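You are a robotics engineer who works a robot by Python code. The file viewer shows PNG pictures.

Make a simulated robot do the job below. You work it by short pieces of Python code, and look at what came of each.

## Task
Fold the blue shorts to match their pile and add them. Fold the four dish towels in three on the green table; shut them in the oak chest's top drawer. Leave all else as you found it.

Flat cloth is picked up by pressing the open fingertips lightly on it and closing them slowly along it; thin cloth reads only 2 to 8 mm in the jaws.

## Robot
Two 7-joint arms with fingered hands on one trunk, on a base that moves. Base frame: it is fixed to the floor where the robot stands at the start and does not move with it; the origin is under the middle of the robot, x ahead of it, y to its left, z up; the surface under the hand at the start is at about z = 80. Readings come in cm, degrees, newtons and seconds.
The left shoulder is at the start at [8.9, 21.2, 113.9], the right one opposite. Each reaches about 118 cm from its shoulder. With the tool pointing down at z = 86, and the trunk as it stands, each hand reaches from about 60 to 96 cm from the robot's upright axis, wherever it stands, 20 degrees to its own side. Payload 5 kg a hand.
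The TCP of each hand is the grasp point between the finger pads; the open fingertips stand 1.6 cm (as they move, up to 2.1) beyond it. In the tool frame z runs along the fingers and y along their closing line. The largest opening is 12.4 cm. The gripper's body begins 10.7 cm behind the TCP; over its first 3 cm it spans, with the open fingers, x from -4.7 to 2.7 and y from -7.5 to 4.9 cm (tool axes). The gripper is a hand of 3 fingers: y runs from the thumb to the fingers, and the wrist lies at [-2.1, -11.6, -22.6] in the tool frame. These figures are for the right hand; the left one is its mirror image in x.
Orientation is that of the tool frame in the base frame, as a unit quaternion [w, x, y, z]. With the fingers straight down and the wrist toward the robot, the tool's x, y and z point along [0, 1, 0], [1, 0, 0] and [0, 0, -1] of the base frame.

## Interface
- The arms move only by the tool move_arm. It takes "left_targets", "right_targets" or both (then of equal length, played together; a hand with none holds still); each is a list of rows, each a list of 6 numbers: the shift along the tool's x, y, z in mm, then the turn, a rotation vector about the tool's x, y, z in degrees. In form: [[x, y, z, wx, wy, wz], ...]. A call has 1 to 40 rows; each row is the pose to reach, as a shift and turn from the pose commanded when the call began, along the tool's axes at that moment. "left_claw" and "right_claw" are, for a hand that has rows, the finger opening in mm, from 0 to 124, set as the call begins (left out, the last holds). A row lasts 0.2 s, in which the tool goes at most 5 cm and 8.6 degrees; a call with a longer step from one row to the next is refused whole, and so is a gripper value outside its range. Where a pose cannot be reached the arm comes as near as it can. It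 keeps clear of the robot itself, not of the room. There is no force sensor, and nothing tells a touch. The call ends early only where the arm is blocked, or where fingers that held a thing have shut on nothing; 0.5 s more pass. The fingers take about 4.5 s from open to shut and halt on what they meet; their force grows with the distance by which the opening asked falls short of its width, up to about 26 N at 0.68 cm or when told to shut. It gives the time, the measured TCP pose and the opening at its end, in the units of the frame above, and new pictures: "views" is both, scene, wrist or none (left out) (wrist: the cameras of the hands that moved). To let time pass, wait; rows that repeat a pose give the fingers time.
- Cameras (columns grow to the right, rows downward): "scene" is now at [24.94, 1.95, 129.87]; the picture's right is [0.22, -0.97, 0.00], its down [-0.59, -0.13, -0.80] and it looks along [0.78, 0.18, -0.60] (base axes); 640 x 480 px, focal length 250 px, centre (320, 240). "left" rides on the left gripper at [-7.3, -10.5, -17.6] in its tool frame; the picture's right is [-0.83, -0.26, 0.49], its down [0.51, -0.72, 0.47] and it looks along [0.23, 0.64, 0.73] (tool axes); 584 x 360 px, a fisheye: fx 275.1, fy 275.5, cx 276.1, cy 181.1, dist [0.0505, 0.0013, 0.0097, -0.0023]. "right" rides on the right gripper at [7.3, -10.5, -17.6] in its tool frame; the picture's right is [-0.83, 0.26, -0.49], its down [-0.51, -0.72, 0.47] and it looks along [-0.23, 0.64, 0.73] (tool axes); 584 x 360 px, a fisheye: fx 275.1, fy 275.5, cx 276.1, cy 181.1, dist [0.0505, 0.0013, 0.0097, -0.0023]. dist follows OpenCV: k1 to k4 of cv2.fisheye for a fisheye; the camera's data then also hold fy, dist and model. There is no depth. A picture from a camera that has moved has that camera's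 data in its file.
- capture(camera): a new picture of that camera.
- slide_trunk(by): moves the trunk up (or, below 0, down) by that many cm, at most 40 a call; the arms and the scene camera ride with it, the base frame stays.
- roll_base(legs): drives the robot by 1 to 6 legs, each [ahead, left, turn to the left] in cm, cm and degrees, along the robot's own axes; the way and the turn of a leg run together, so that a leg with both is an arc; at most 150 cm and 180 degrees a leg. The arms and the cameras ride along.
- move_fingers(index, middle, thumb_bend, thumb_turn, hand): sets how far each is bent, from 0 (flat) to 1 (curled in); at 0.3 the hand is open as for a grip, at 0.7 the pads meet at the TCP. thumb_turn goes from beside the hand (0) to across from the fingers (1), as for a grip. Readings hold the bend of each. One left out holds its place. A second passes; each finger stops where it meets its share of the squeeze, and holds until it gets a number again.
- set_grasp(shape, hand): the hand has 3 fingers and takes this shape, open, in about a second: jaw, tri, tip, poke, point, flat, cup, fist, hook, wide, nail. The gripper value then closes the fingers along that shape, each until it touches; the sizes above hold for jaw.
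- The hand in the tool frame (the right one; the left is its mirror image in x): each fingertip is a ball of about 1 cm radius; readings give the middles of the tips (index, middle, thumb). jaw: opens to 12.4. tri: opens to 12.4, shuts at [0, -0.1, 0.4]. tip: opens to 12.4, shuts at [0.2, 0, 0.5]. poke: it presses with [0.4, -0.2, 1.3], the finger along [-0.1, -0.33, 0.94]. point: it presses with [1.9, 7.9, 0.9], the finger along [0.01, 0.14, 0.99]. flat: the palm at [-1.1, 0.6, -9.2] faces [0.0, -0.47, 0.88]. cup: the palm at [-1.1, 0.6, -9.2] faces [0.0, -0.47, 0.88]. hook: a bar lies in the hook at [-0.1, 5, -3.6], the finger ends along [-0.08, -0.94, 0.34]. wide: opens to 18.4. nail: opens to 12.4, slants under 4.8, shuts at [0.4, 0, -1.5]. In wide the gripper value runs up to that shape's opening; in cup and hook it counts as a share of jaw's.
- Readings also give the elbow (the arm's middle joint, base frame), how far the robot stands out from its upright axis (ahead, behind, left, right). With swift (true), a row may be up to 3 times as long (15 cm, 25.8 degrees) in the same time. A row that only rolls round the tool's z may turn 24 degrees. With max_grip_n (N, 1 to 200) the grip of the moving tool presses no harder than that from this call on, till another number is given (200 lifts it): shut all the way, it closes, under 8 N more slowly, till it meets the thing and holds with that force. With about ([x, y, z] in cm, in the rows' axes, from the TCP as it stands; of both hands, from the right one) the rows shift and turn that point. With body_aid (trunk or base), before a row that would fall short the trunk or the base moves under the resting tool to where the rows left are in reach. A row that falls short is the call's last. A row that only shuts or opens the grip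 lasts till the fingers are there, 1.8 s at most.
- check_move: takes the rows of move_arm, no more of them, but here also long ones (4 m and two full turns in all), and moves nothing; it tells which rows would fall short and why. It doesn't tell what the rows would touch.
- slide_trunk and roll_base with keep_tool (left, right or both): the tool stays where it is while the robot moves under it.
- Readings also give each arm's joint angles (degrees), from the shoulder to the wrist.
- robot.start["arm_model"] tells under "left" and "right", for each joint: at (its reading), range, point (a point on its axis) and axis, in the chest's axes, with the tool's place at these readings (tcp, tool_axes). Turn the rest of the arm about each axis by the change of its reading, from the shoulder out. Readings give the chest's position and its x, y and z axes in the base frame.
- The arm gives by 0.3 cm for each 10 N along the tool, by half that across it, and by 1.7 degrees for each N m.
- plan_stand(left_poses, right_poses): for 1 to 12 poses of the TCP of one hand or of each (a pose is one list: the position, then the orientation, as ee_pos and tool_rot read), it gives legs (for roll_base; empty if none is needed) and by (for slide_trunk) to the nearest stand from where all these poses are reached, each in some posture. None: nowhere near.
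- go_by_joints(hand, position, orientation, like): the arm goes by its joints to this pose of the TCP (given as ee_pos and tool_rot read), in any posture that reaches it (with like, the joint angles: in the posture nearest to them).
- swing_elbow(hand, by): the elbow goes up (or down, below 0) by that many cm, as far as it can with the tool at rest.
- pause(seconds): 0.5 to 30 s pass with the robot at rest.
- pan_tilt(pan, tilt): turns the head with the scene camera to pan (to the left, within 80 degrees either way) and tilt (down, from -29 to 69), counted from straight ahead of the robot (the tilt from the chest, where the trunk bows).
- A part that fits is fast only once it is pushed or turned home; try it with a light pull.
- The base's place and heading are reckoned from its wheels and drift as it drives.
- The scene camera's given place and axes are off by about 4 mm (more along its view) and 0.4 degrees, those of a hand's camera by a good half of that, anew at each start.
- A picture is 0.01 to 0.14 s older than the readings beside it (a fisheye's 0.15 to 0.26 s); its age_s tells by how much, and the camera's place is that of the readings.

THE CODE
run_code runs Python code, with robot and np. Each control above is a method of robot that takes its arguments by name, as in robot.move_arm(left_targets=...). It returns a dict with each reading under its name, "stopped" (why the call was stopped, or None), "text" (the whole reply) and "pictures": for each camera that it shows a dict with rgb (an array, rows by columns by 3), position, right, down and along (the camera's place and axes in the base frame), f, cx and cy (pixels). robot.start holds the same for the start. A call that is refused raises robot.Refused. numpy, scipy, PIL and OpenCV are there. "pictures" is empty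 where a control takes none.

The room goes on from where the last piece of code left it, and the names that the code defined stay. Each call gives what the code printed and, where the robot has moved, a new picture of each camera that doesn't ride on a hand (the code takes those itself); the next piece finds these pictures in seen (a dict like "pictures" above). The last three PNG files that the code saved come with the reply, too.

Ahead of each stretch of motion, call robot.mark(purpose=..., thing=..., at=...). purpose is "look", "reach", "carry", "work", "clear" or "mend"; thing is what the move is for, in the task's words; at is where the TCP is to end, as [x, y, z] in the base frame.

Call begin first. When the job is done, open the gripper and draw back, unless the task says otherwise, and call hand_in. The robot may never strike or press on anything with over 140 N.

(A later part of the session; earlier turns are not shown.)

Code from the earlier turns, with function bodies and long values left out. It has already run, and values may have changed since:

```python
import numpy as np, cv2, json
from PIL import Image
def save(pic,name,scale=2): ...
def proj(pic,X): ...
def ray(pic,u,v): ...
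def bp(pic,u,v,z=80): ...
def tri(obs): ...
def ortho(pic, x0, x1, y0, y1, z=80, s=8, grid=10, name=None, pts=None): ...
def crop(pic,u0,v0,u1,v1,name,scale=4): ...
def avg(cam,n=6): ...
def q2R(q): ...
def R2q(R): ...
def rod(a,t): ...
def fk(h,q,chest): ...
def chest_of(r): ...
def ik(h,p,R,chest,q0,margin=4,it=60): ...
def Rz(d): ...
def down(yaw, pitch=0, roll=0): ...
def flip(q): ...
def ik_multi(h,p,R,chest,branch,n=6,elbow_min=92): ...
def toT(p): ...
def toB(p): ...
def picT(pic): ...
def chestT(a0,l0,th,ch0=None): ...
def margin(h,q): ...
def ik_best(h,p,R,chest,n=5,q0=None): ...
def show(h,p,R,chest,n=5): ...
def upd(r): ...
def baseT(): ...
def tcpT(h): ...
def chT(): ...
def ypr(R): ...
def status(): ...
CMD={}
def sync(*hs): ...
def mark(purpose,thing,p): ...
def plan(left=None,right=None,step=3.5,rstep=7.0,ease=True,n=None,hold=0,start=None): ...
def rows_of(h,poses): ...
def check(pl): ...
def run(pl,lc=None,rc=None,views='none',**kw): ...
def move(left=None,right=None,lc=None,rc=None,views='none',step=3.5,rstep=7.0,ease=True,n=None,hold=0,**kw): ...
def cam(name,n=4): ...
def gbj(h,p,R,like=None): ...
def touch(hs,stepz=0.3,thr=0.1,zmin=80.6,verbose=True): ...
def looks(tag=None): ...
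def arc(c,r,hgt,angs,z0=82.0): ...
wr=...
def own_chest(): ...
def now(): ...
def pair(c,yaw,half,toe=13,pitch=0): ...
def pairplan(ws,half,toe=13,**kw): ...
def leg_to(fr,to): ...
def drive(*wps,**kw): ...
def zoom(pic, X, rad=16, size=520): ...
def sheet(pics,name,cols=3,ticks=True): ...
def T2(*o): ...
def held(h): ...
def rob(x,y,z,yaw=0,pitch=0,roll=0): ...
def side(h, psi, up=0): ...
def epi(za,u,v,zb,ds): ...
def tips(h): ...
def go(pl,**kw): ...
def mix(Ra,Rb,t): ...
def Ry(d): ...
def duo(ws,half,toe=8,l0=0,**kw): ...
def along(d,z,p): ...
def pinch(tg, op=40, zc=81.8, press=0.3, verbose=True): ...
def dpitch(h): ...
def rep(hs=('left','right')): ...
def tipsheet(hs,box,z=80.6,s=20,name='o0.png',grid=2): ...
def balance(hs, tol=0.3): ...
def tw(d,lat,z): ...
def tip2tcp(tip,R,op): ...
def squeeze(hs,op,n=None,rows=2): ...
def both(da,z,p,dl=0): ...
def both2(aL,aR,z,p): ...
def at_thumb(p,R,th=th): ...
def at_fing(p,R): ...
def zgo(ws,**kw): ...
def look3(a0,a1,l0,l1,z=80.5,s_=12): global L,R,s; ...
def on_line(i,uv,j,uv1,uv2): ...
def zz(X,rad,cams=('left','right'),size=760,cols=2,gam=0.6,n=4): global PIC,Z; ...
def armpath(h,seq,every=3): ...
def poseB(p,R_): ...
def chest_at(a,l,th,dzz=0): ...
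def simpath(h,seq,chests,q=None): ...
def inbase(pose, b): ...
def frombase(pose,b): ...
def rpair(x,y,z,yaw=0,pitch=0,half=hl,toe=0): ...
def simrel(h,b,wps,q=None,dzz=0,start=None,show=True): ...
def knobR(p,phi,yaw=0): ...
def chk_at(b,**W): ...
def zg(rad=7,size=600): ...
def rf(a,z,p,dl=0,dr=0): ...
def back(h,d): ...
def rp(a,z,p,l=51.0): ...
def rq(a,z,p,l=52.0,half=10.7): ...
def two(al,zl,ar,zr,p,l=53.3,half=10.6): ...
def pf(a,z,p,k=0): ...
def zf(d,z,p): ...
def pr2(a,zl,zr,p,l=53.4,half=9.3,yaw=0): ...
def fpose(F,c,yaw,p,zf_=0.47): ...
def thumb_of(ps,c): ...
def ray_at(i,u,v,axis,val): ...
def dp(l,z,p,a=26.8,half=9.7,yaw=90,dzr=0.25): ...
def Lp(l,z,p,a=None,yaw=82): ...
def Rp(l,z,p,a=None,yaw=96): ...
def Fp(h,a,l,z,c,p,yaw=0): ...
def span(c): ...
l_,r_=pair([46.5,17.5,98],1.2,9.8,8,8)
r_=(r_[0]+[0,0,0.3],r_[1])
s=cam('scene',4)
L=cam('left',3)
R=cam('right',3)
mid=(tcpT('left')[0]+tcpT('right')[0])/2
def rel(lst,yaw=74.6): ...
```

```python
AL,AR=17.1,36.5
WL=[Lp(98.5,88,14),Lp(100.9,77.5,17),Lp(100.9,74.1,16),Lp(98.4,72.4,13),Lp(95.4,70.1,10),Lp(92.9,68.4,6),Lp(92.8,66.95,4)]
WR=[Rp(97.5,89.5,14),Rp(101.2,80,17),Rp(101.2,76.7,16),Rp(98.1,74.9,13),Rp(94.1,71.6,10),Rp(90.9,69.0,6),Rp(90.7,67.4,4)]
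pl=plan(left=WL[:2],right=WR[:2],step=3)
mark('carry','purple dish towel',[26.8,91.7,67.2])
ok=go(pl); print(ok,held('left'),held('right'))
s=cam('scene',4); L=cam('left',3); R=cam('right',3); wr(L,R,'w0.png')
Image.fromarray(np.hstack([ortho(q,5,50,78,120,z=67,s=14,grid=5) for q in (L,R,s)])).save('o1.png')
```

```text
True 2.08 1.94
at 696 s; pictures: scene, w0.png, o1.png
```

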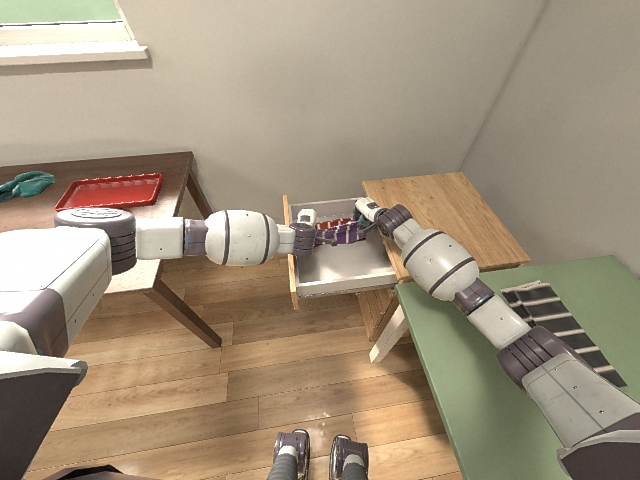

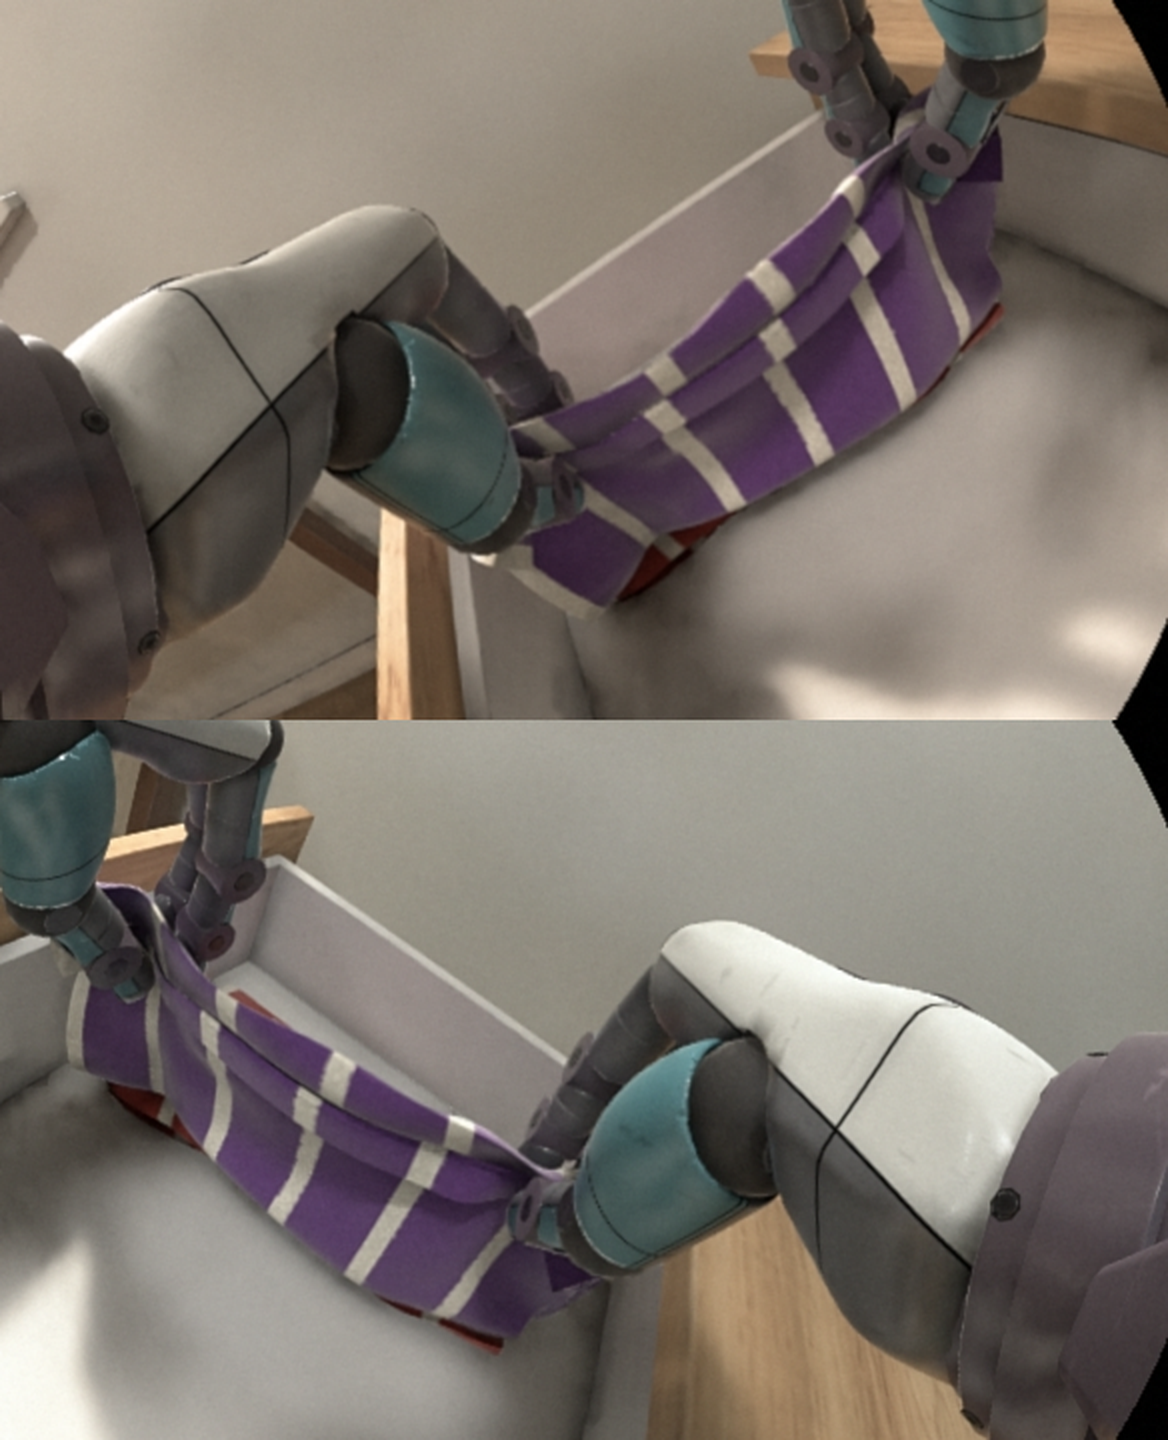

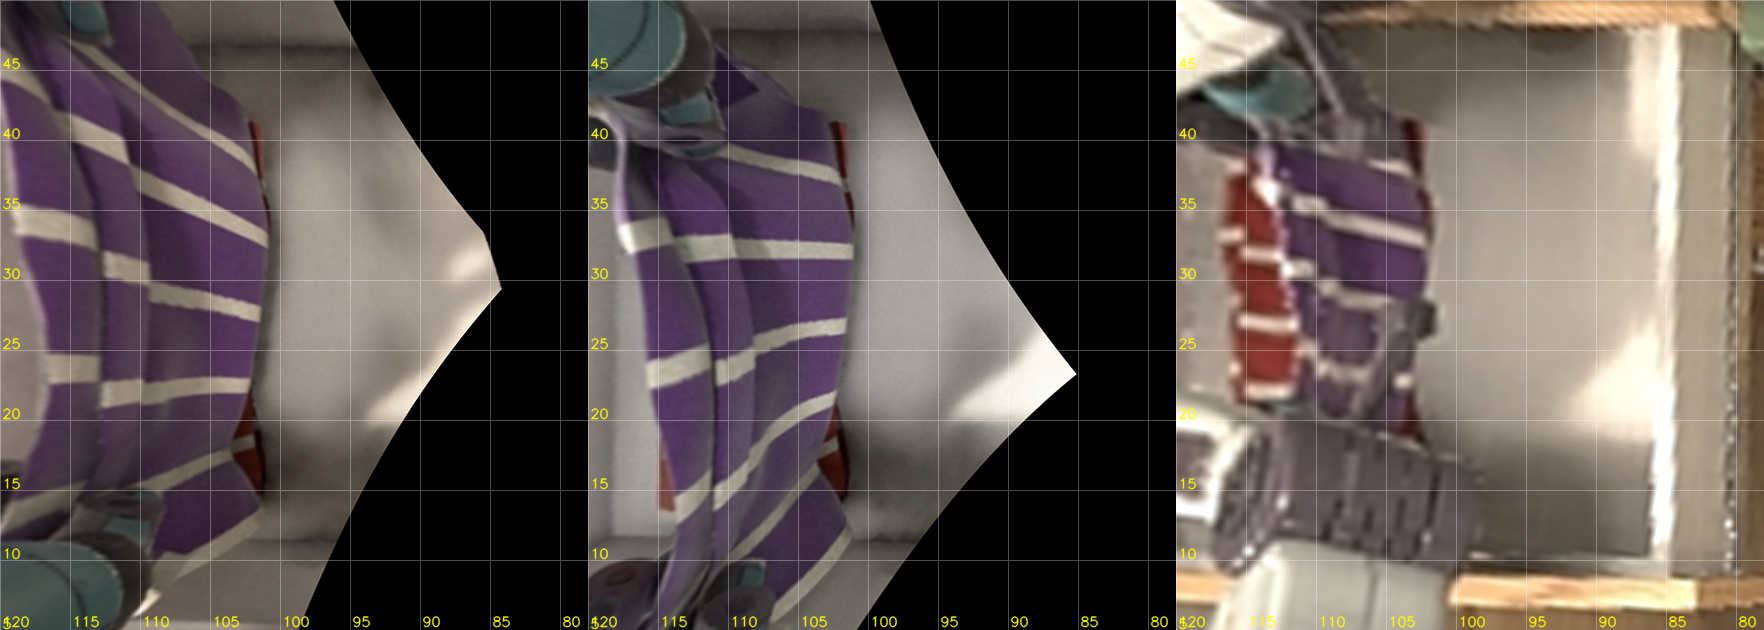

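```python
AL,AR=17.4,36.7
WL=[Lp(100.2,74.1,16),Lp(97.9,72.4,13),Lp(95.0,70.1,10),Lp(92.6,68.4,6),Lp(92.5,67.0,4)]
WR=[Rp(100.5,76.7,16),Rp(97.6,74.9,13),Rp(93.8,71.6,10),Rp(90.7,69.0,6),Rp(90.5,67.45,4)]
ok=go(plan(left=WL,right=WR,step=2.0)); print(ok,held('left'),held('right')); rep(); print(np.round(tips('left'),2)); print(np.round(tips('right'),2))
s=cam('scene',4); L=cam('left',3); R=cam('right',3); wr(L,R,'w0.png')
Image.fromarray(np.hstack([ortho(q,5,50,78,120,z=66,s=14,grid=5) for q in (L,R,s)])).save('o1.png')
```

```text
True 2.08 1.92
Traceback (most recent call last):
  File "code290", line 4, in <module>
    ok=go(plan(left=WL,right=WR,step=2.0)); print(ok,held('left'),held('right')); rep(); print(np.round(tips('left'),2)); print(np.round(tips('right'),2))
                                                                                  ~~~^^
  File "code66", line 5, in rep
    for h in hs: print('   ',h,'z %.2f dz %.2f dpitch %.2f w %.2f'%(tcpT(h)[0][2],dz(h),dpitch(h),ST[h+'_grip_width']),'tips y,z',[(t[1],t[2]) for t in ST[h+'_fingertips']])
                                                                                  ~~^^^
TypeError: 'list' object is not callable
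at 699 s; pictures: scene
```

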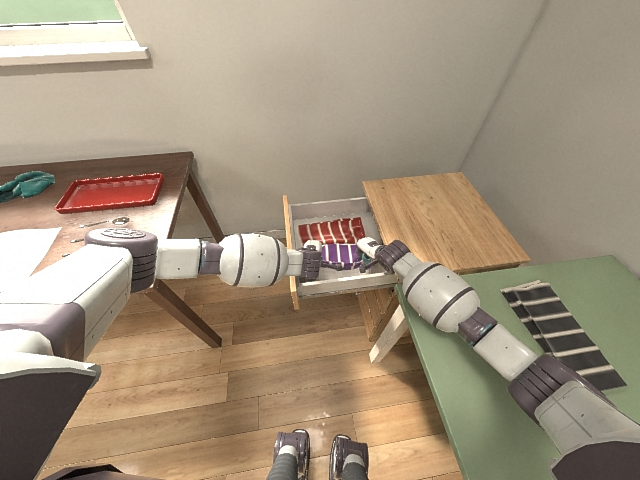

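```python
def dz(h): return tcpT(h)[0][2]-CMD[h][0][2]
rep(); print(np.round(tips('left'),2)); print(np.round(tips('right'),2))
s=cam('scene',4); L=cam('left',3); R=cam('right',3); wr(L,R,'w0.png')
Image.fromarray(np.hstack([ortho(q,5,50,78,120,z=66,s=14,grid=5) for q in (L,R,s)])).save('o1.png')
```

```text
left z 66.99 dz -0.01 dpitch 0.26 w 0.36 tips y,z [(0.89, 0.43), (1.02, 0.28), (-1.13, 0.33)]
    right z 67.57 dz 0.12 dpitch 0.25 w 0.00 tips y,z [(0.99, 0.61), (0.77, 0.43), (-1.04, 0.42)]
[[18.53 93.29 66.63]
 [16.13 93.75 66.79]
 [17.24 91.43 66.58]]
[[35.85 91.56 67.03]
 [38.21 91.58 67.21]
 [36.64 89.6  67.07]]
at 699 s; pictures: w0.png, o1.png
```

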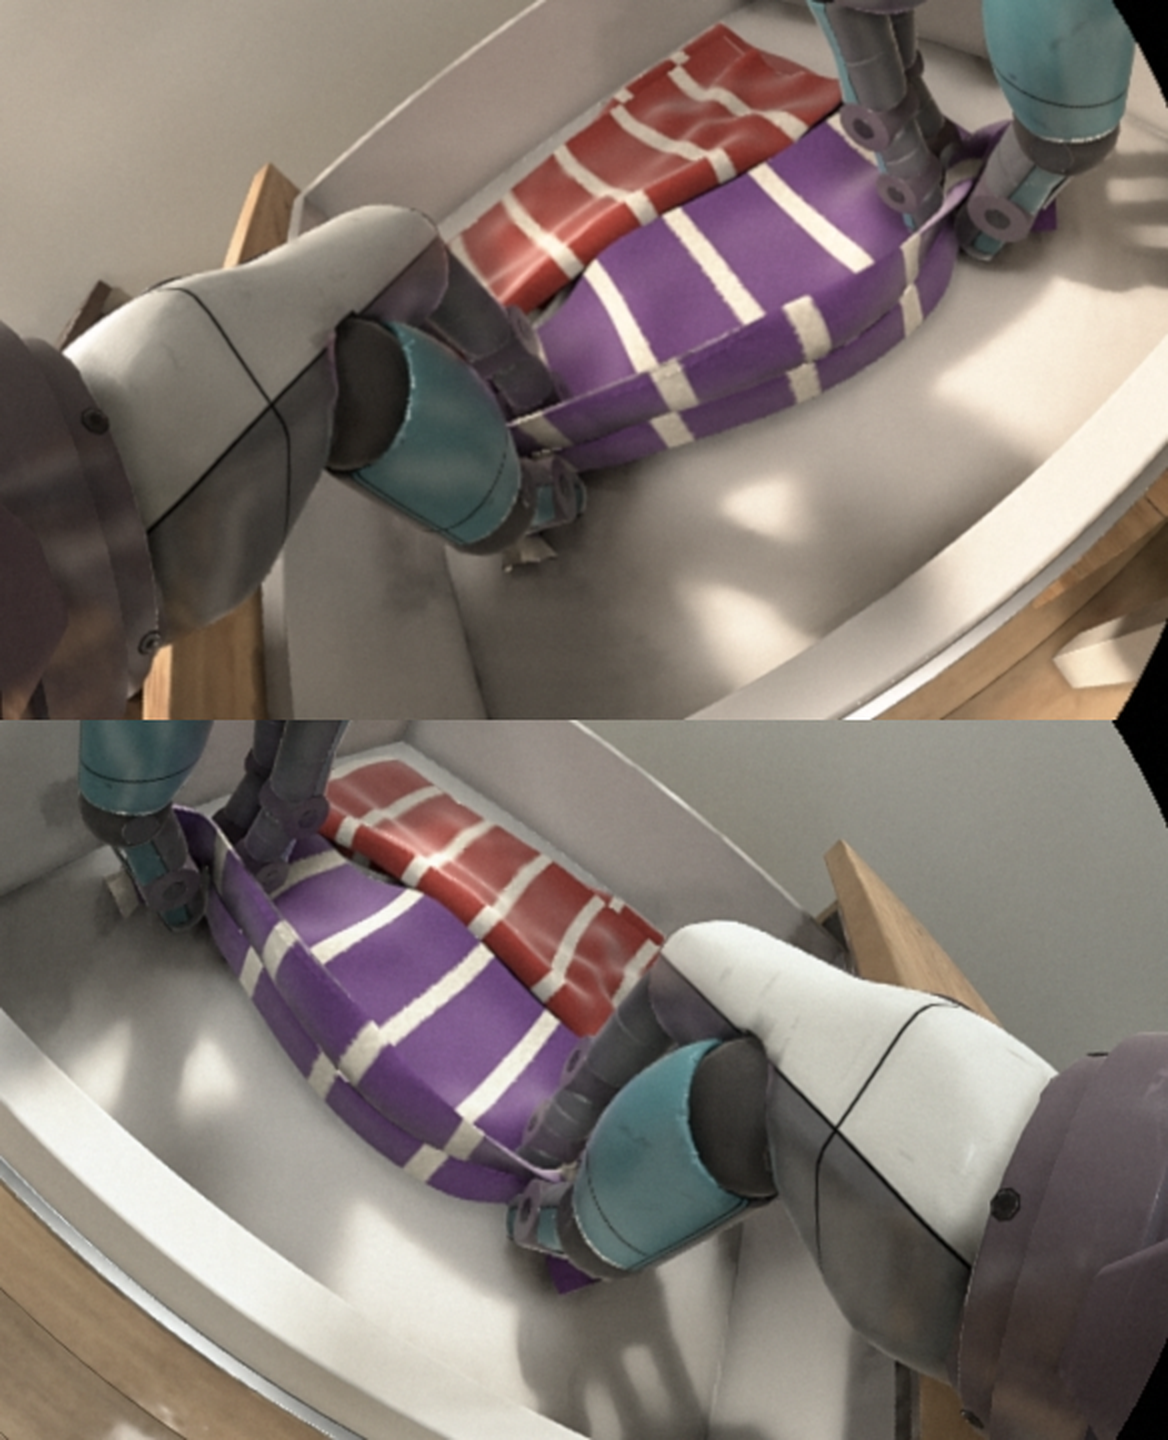

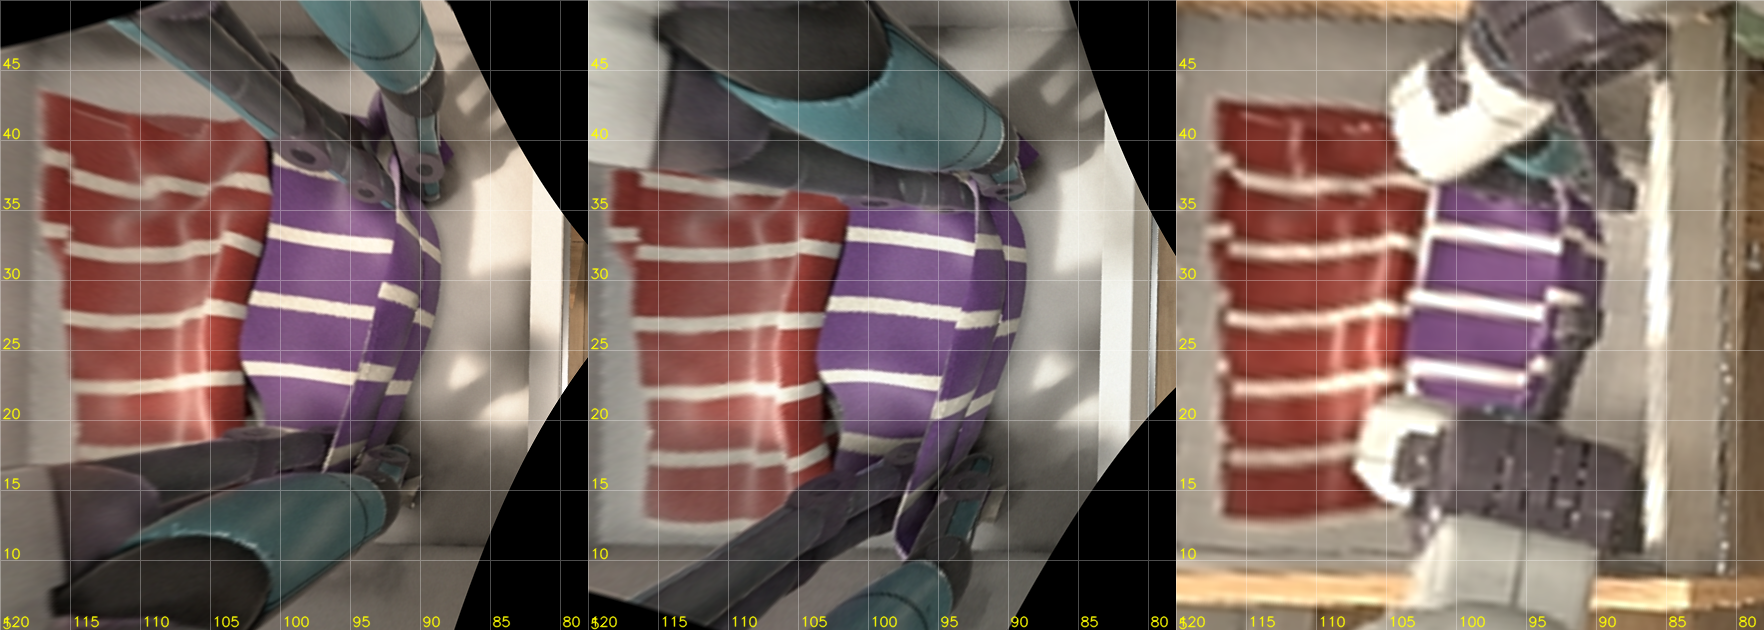

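```python
cs=[8,13,19,24,29,29]
rowsL=[fpose([17.5,93.7,66.7+0.05*i],c,82,4-0.7*i) for i,c in enumerate(cs)]
rowsR=[fpose([36.6,91.9,67.15+0.05*i],c,96,4-0.7*i) for i,c in enumerate(cs)]
print(rowsL[-1][0],rowsR[-1][0])
mark('clear','purple dish towel',(rowsL[-1][0]+rowsR[-1][0])/2)
ok=go({'left':rowsL,'right':rowsR},lc=29,rc=29); rep(); print(np.round(tips('left'),2)); print(np.round(tips('right'),2))
s=cam('scene',4); L=cam('left',3); R=cam('right',3); wr(L,R,'w0.png')
```

```text
[17.1613906  91.29066889 67.39878535] [36.85431869 89.48031929 67.84878535]
    left z 67.35 dz -0.05 dpitch -0.18 w 2.93 tips y,z [(2.42, 0.46), (2.35, 0.49), (-2.5, 0.38)]
    right z 67.82 dz -0.03 dpitch 0.02 w 3.12 tips y,z [(2.36, 0.36), (2.37, 0.51), (-2.63, 0.3)]
[[18.29 93.61 66.91]
 [15.88 93.88 66.86]
 [16.78 88.85 66.96]]
[[35.75 91.8  67.48]
 [38.11 92.06 67.34]
 [37.09 86.92 67.5 ]]
at 701 s; pictures: scene, w0.png
```

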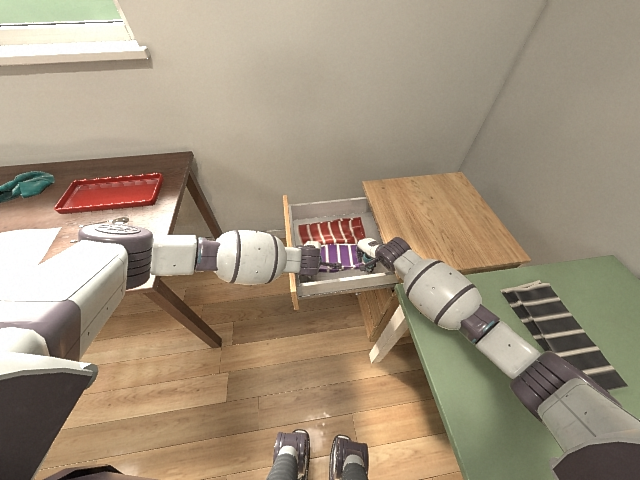

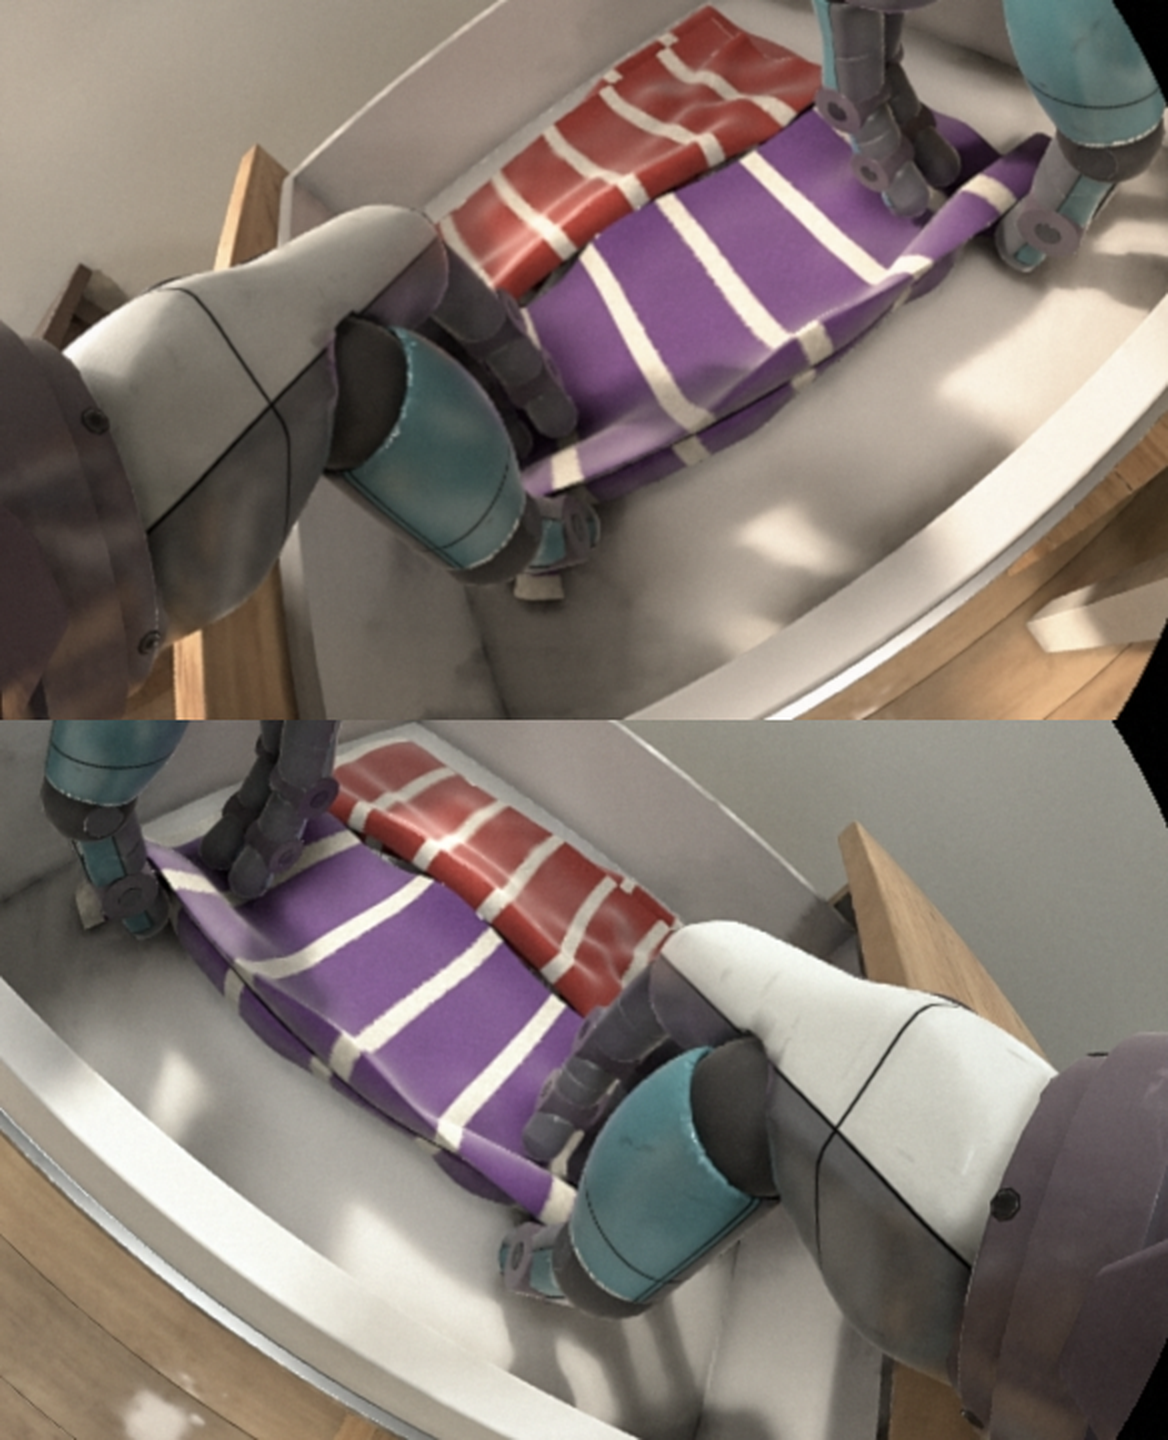

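```python
sync()
WL=[Lp(90.2,68.3,0,a=17.1),Lp(89.0,71,1,a=17.1),Lp(89.5,77,5,a=17.2)]
WR=[Rp(88.8,69.1,0,a=36.8),Rp(87.8,71.6,1,a=36.7),Rp(88.8,77.4,5,a=36.6,yaw=98)]
mark('clear','purple dish towel',[27,89,77])
ok=go(plan(left=WL,right=WR,step=2.0))
s=cam('scene',4); L=cam('left',4); R=cam('right',4); wr(L,R,'w0.png')
Image.fromarray(np.hstack([ortho(q,5,50,78,120,z=66.7,s=14,grid=5) for q in (L,R,s)])).save('o1.png')
```

```text
at 703 s; pictures: scene, w0.png, o1.png
```

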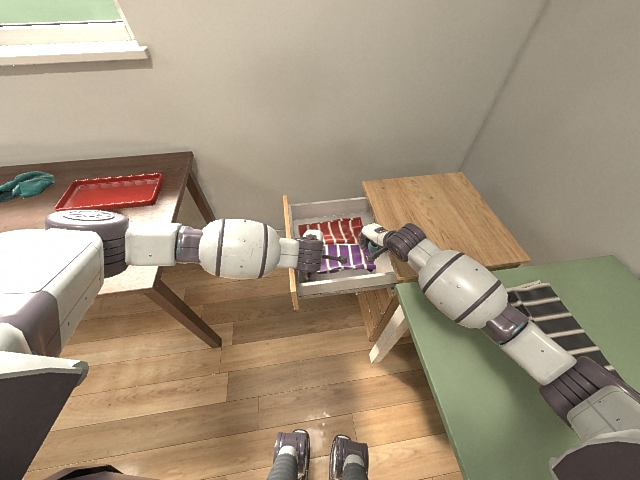

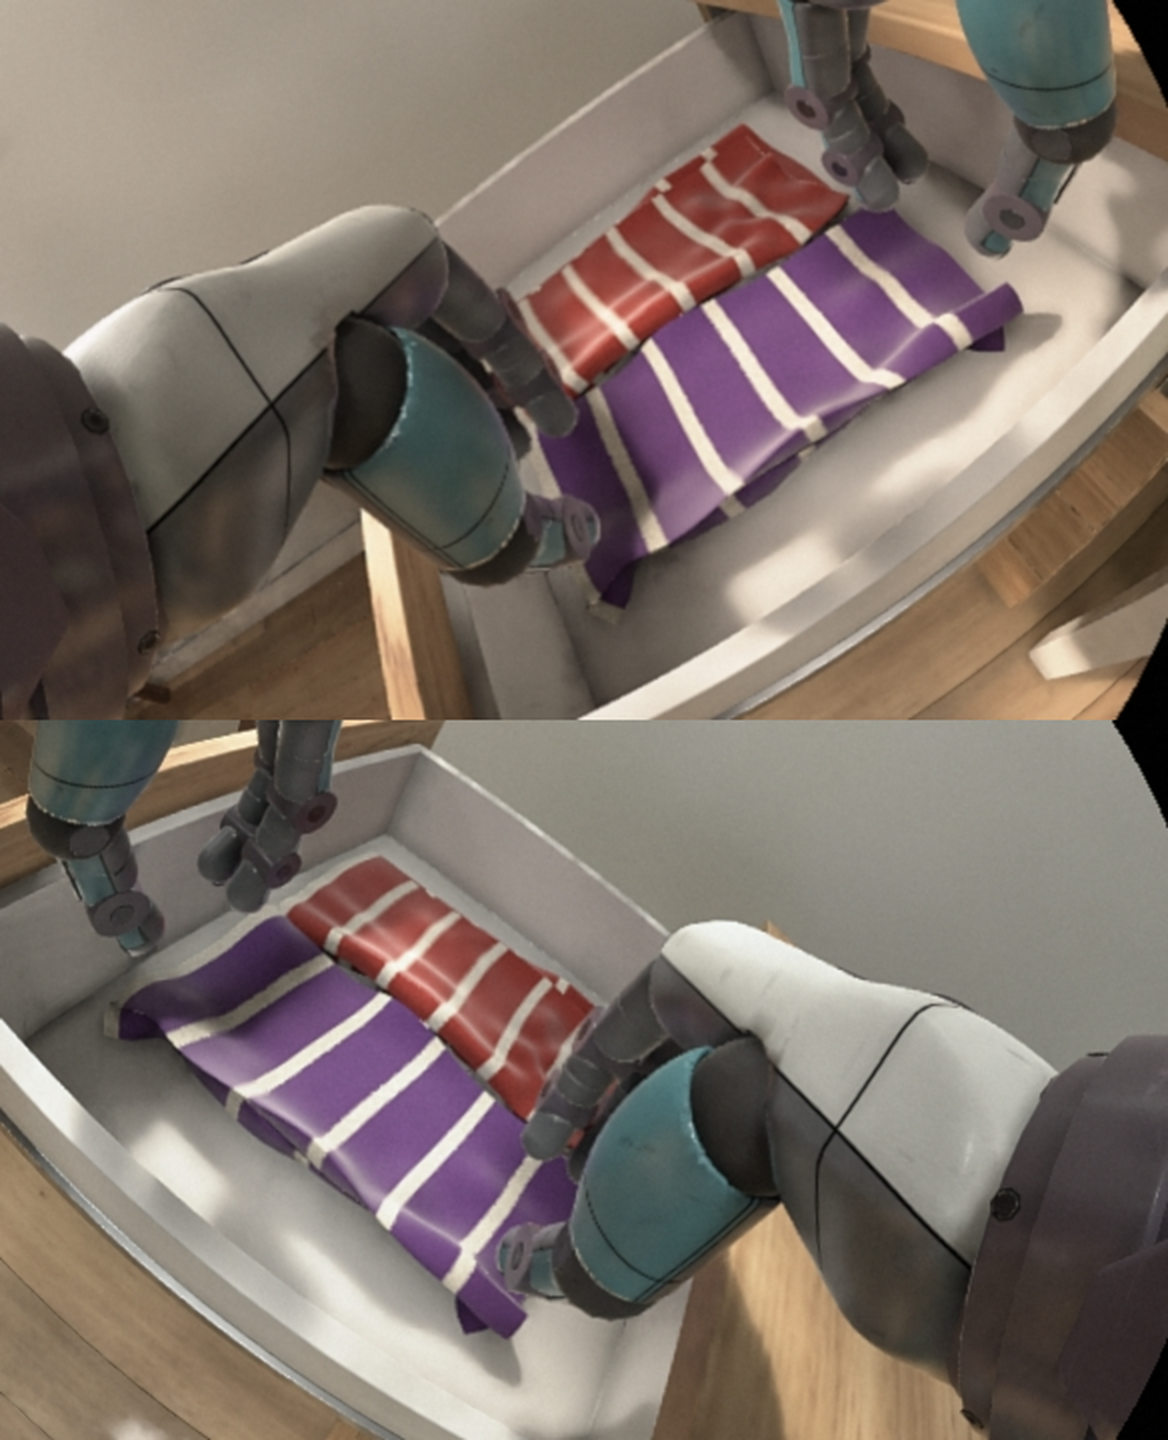

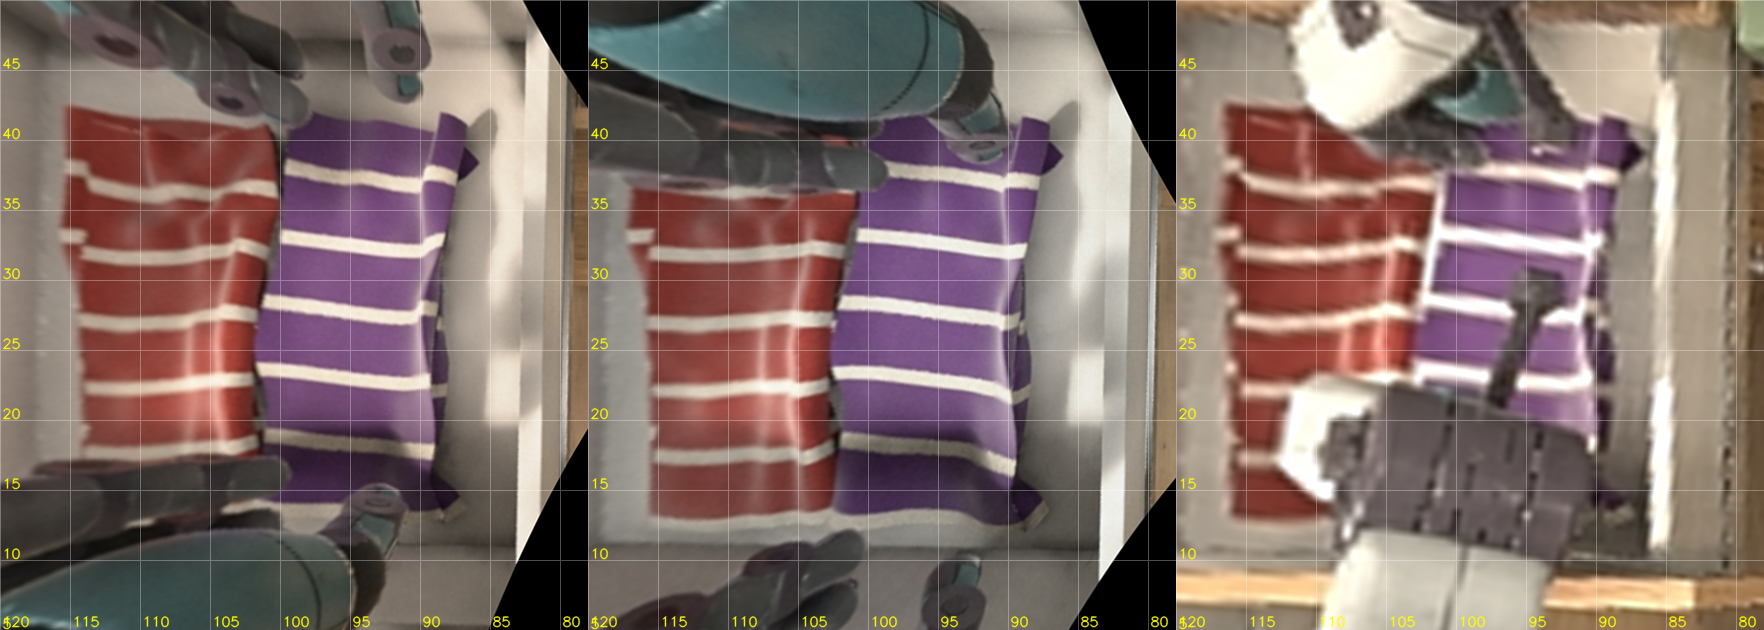

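```python
def ab(lst):
    for (ul,vl),(ur,vr) in lst:
        X,e=tri([(L,ul/2,vl/2),(R,ur/2,(vr-720)/2)]); print(np.round(X,1),e)
print('purple near'); ab([((657,548),(174,1038)),((733,490),(236,1093)),((812,423),(318,1147)),((897,384),(385,1222)),((962,343),(452,1288)),((1022,312),(512,1339)),((1004,350),(466,1334))])
print('purple hem'); ab([((733,515),(231,1117)),((806,458),(303,1165))])
print('purple far'); ab([((596,392),(328,960)),((648,343),(386,997)),((708,302),(440,1044)),((773,270),(490,1097))])
print('red near'); ab([((630,346),(381,980)),((687,303),(432,1025)),((748,272),(486,1073))])
```

```text
purple near
[18.3 87.8 70. ] [[-1.2, -2.3], [-1.8, 1.8]]
[22.7 87.8 70.2] [[-0.5, -0.9], [-0.6, 0.8]]
[27.4 88.1 70.3] [[-0.9, -1.4], [-1.0, 1.2]]
[32.1 87.6 69. ] [[-1.2, -1.8], [-1.3, 1.7]]
[37.  87.7 67. ] [[-0.5, -0.7], [-0.5, 0.7]]
[41.6 87.2 65.9] [[-1.5, -2.1], [-1.5, 2.0]]
[39.3 86.5 65.2] [[-0.8, -1.1], [-0.7, 1.1]]
purple hem
[21.9 88.8 65.6] [[-0.4, -0.6], [-0.4, 0.5]]
[26.8 88.9 66. ] [[-1.0, -1.5], [-1.1, 1.4]]
purple far
[ 19.3 100.1  67.9] [[-1.4, -2.4], [-1.8, 2.0]]
[ 23.8 101.   67.7] [[-1.2, -1.9], [-1.4, 1.7]]
[ 28.5 101.   67.3] [[-1.0, -1.5], [-1.1, 1.4]]
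[ 33.2 100.2  66.8] [[-1.2, -1.8], [-1.3, 1.6]]
red near
[ 22.7 101.6  67.9] [[-1.5, -2.4], [-1.8, 2.1]]
[ 27.3 101.4  67.9] [[-0.8, -1.2], [-0.9, 1.2]]
[ 32.1 101.7  66.7] [[-1.6, -2.6], [-2.0, 2.2]]
at 703 s; pictures: none, as the robot has not moved
```

```python
sync()
WL=[Lp(91.0,72.8,3,a=20),Lp(92.0,69.6,2,a=20),Lp(92.9,67.0,2,a=20)]
mark('work','purple dish towel',[20,91,66.9])
pl=plan(left=WL,step=1.6)
pl['left']+= [Lp(92.4,66.9,2,a=20),Lp(91.6,66.9,2,a=20),Lp(91.1,66.9,2,a=20)]
ok=go(pl); rep(); print(np.round(tips('left'),2))
A=np.array([16,90,66.5]);C=np.array([26,90,66.5])
zz([A,A,C,C],8,cams=('left','right')*2,size=600,cols=2)
```

```text
left z 67.09 dz 0.19 dpitch 0.19 w 2.84 tips y,z [(2.42, 0.46), (2.35, 0.49), (-2.36, 0.31)]
    right z 77.39 dz -0.02 dpitch -0.00 w 3.12 tips y,z [(2.36, 0.36), (2.37, 0.51), (-2.63, 0.3)]
[[21.15 93.54 66.72]
 [18.74 93.8  66.69]
 [19.62 88.92 66.69]]
at 706 s; pictures: scene, z.png
```

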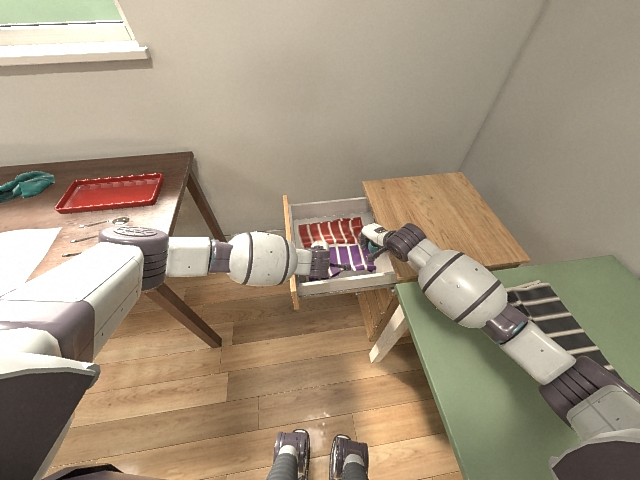

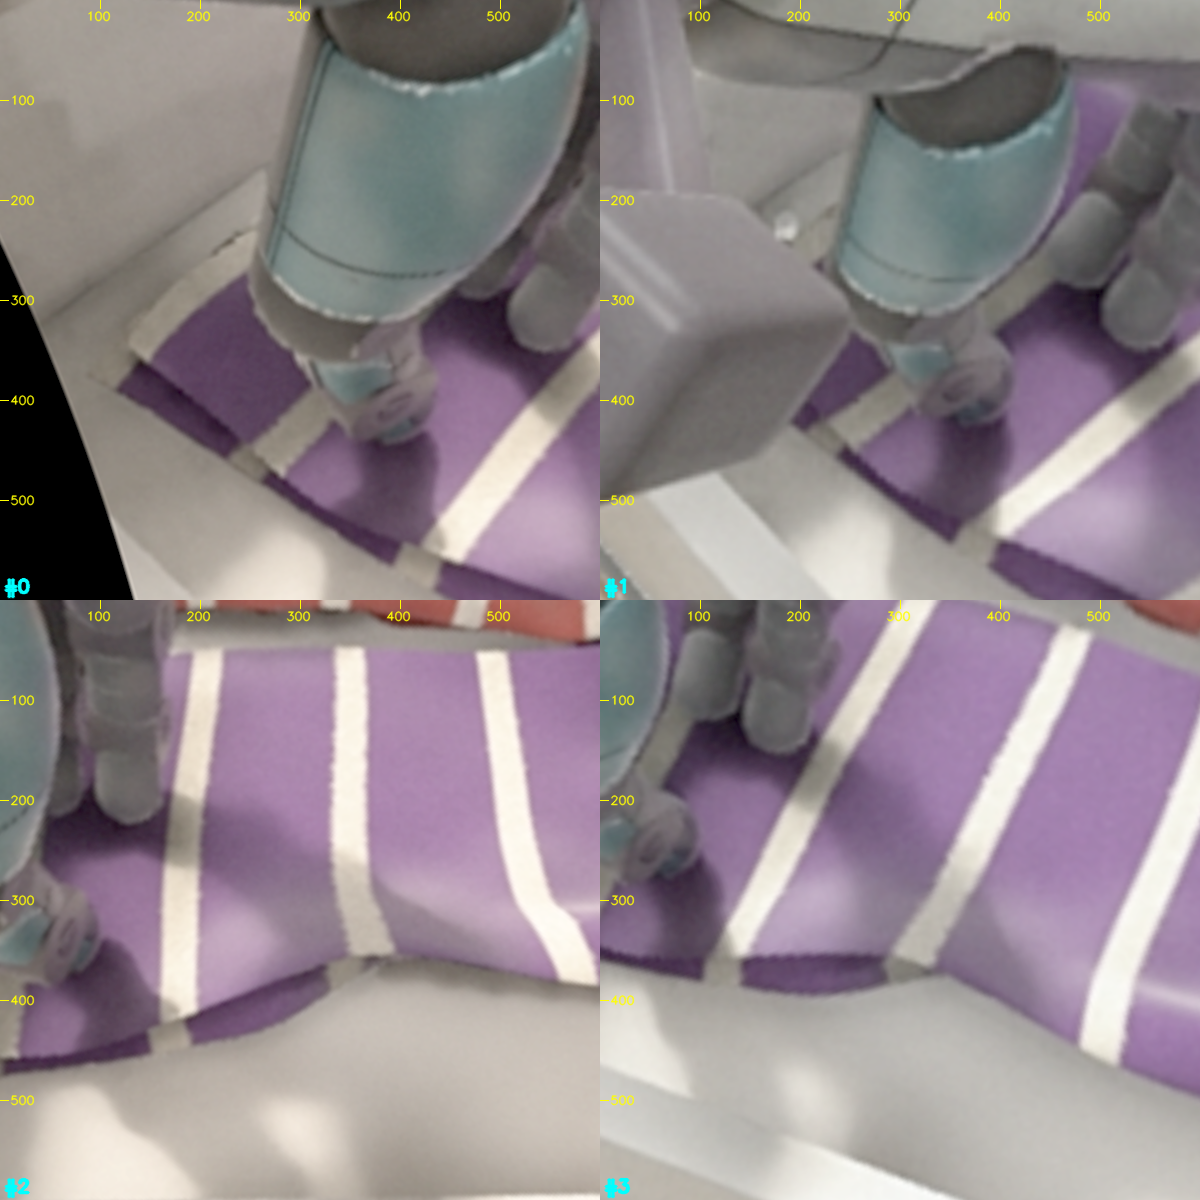

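```python
sync()
mark('clear','purple dish towel',[13.6,91,90])
WL=[Lp(91.1,69.5,2,a=19.6),Lp(91,78,4,a=16),Lp(91,89,5,a=13.8,yaw=76)]
WR=[Rp(89,77.4,5,a=36.6,yaw=98),Rp(89.5,77,5,a=35.8,yaw=98),Rp(90.3,74,3,a=30.3,yaw=97)]
ok=go(plan(left=WL,right=WR,step=3.2),lc=55)
if ok:
    mark('work','purple dish towel',[29.5,91,67.35])
    pl=plan(right=[Rp(90.7,71.8,2,a=29.6),Rp(91.5,69.5,2,a=29.5),Rp(92.2,67.45,2,a=29.5)],step=1.6)
    pl['right']+=[Rp(91.9,67.35,2,a=29.5),Rp(91.3,67.35,2,a=29.5),Rp(91.0,67.35,2,a=29.5)]
    ok=go(pl); rep()
if ok:
    sync(); mark('clear','purple dish towel',[33,86,91])
    WR=[Rp(91,70,2,a=29.5),Rp(90,80,4,a=31),(np.array([33,86.2,91]),down(83,4))]
    WL=[Lp(91,89.3,5,a=13.8,yaw=75),Lp(91.2,90,5,a=13.8,yaw=72),(np.array([14,91.4,91]),down(67,4))]
    ok=go(plan(left=WL,right=WR,step=3.2),lc=55,rc=55)
s=cam('scene',4); L=cam('left',4); R=cam('right',4); wr(L,R,'w0.png')
Image.fromarray(np.hstack([ortho(q,5,50,78,120,z=66.7,s=14,grid=5) for q in (L,R,s)])).save('o1.png')
```

```text
left z 88.81 dz -0.19 dpitch -0.07 w 5.47 tips y,z [(3.73, 0.5), (3.65, 0.57), (-3.75, 0.25)]
    right z 67.48 dz 0.13 dpitch 0.04 w 2.90 tips y,z [(2.36, 0.36), (2.37, 0.51), (-2.45, 0.4)]
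at 714 s; pictures: scene, w0.png, o1.png
```

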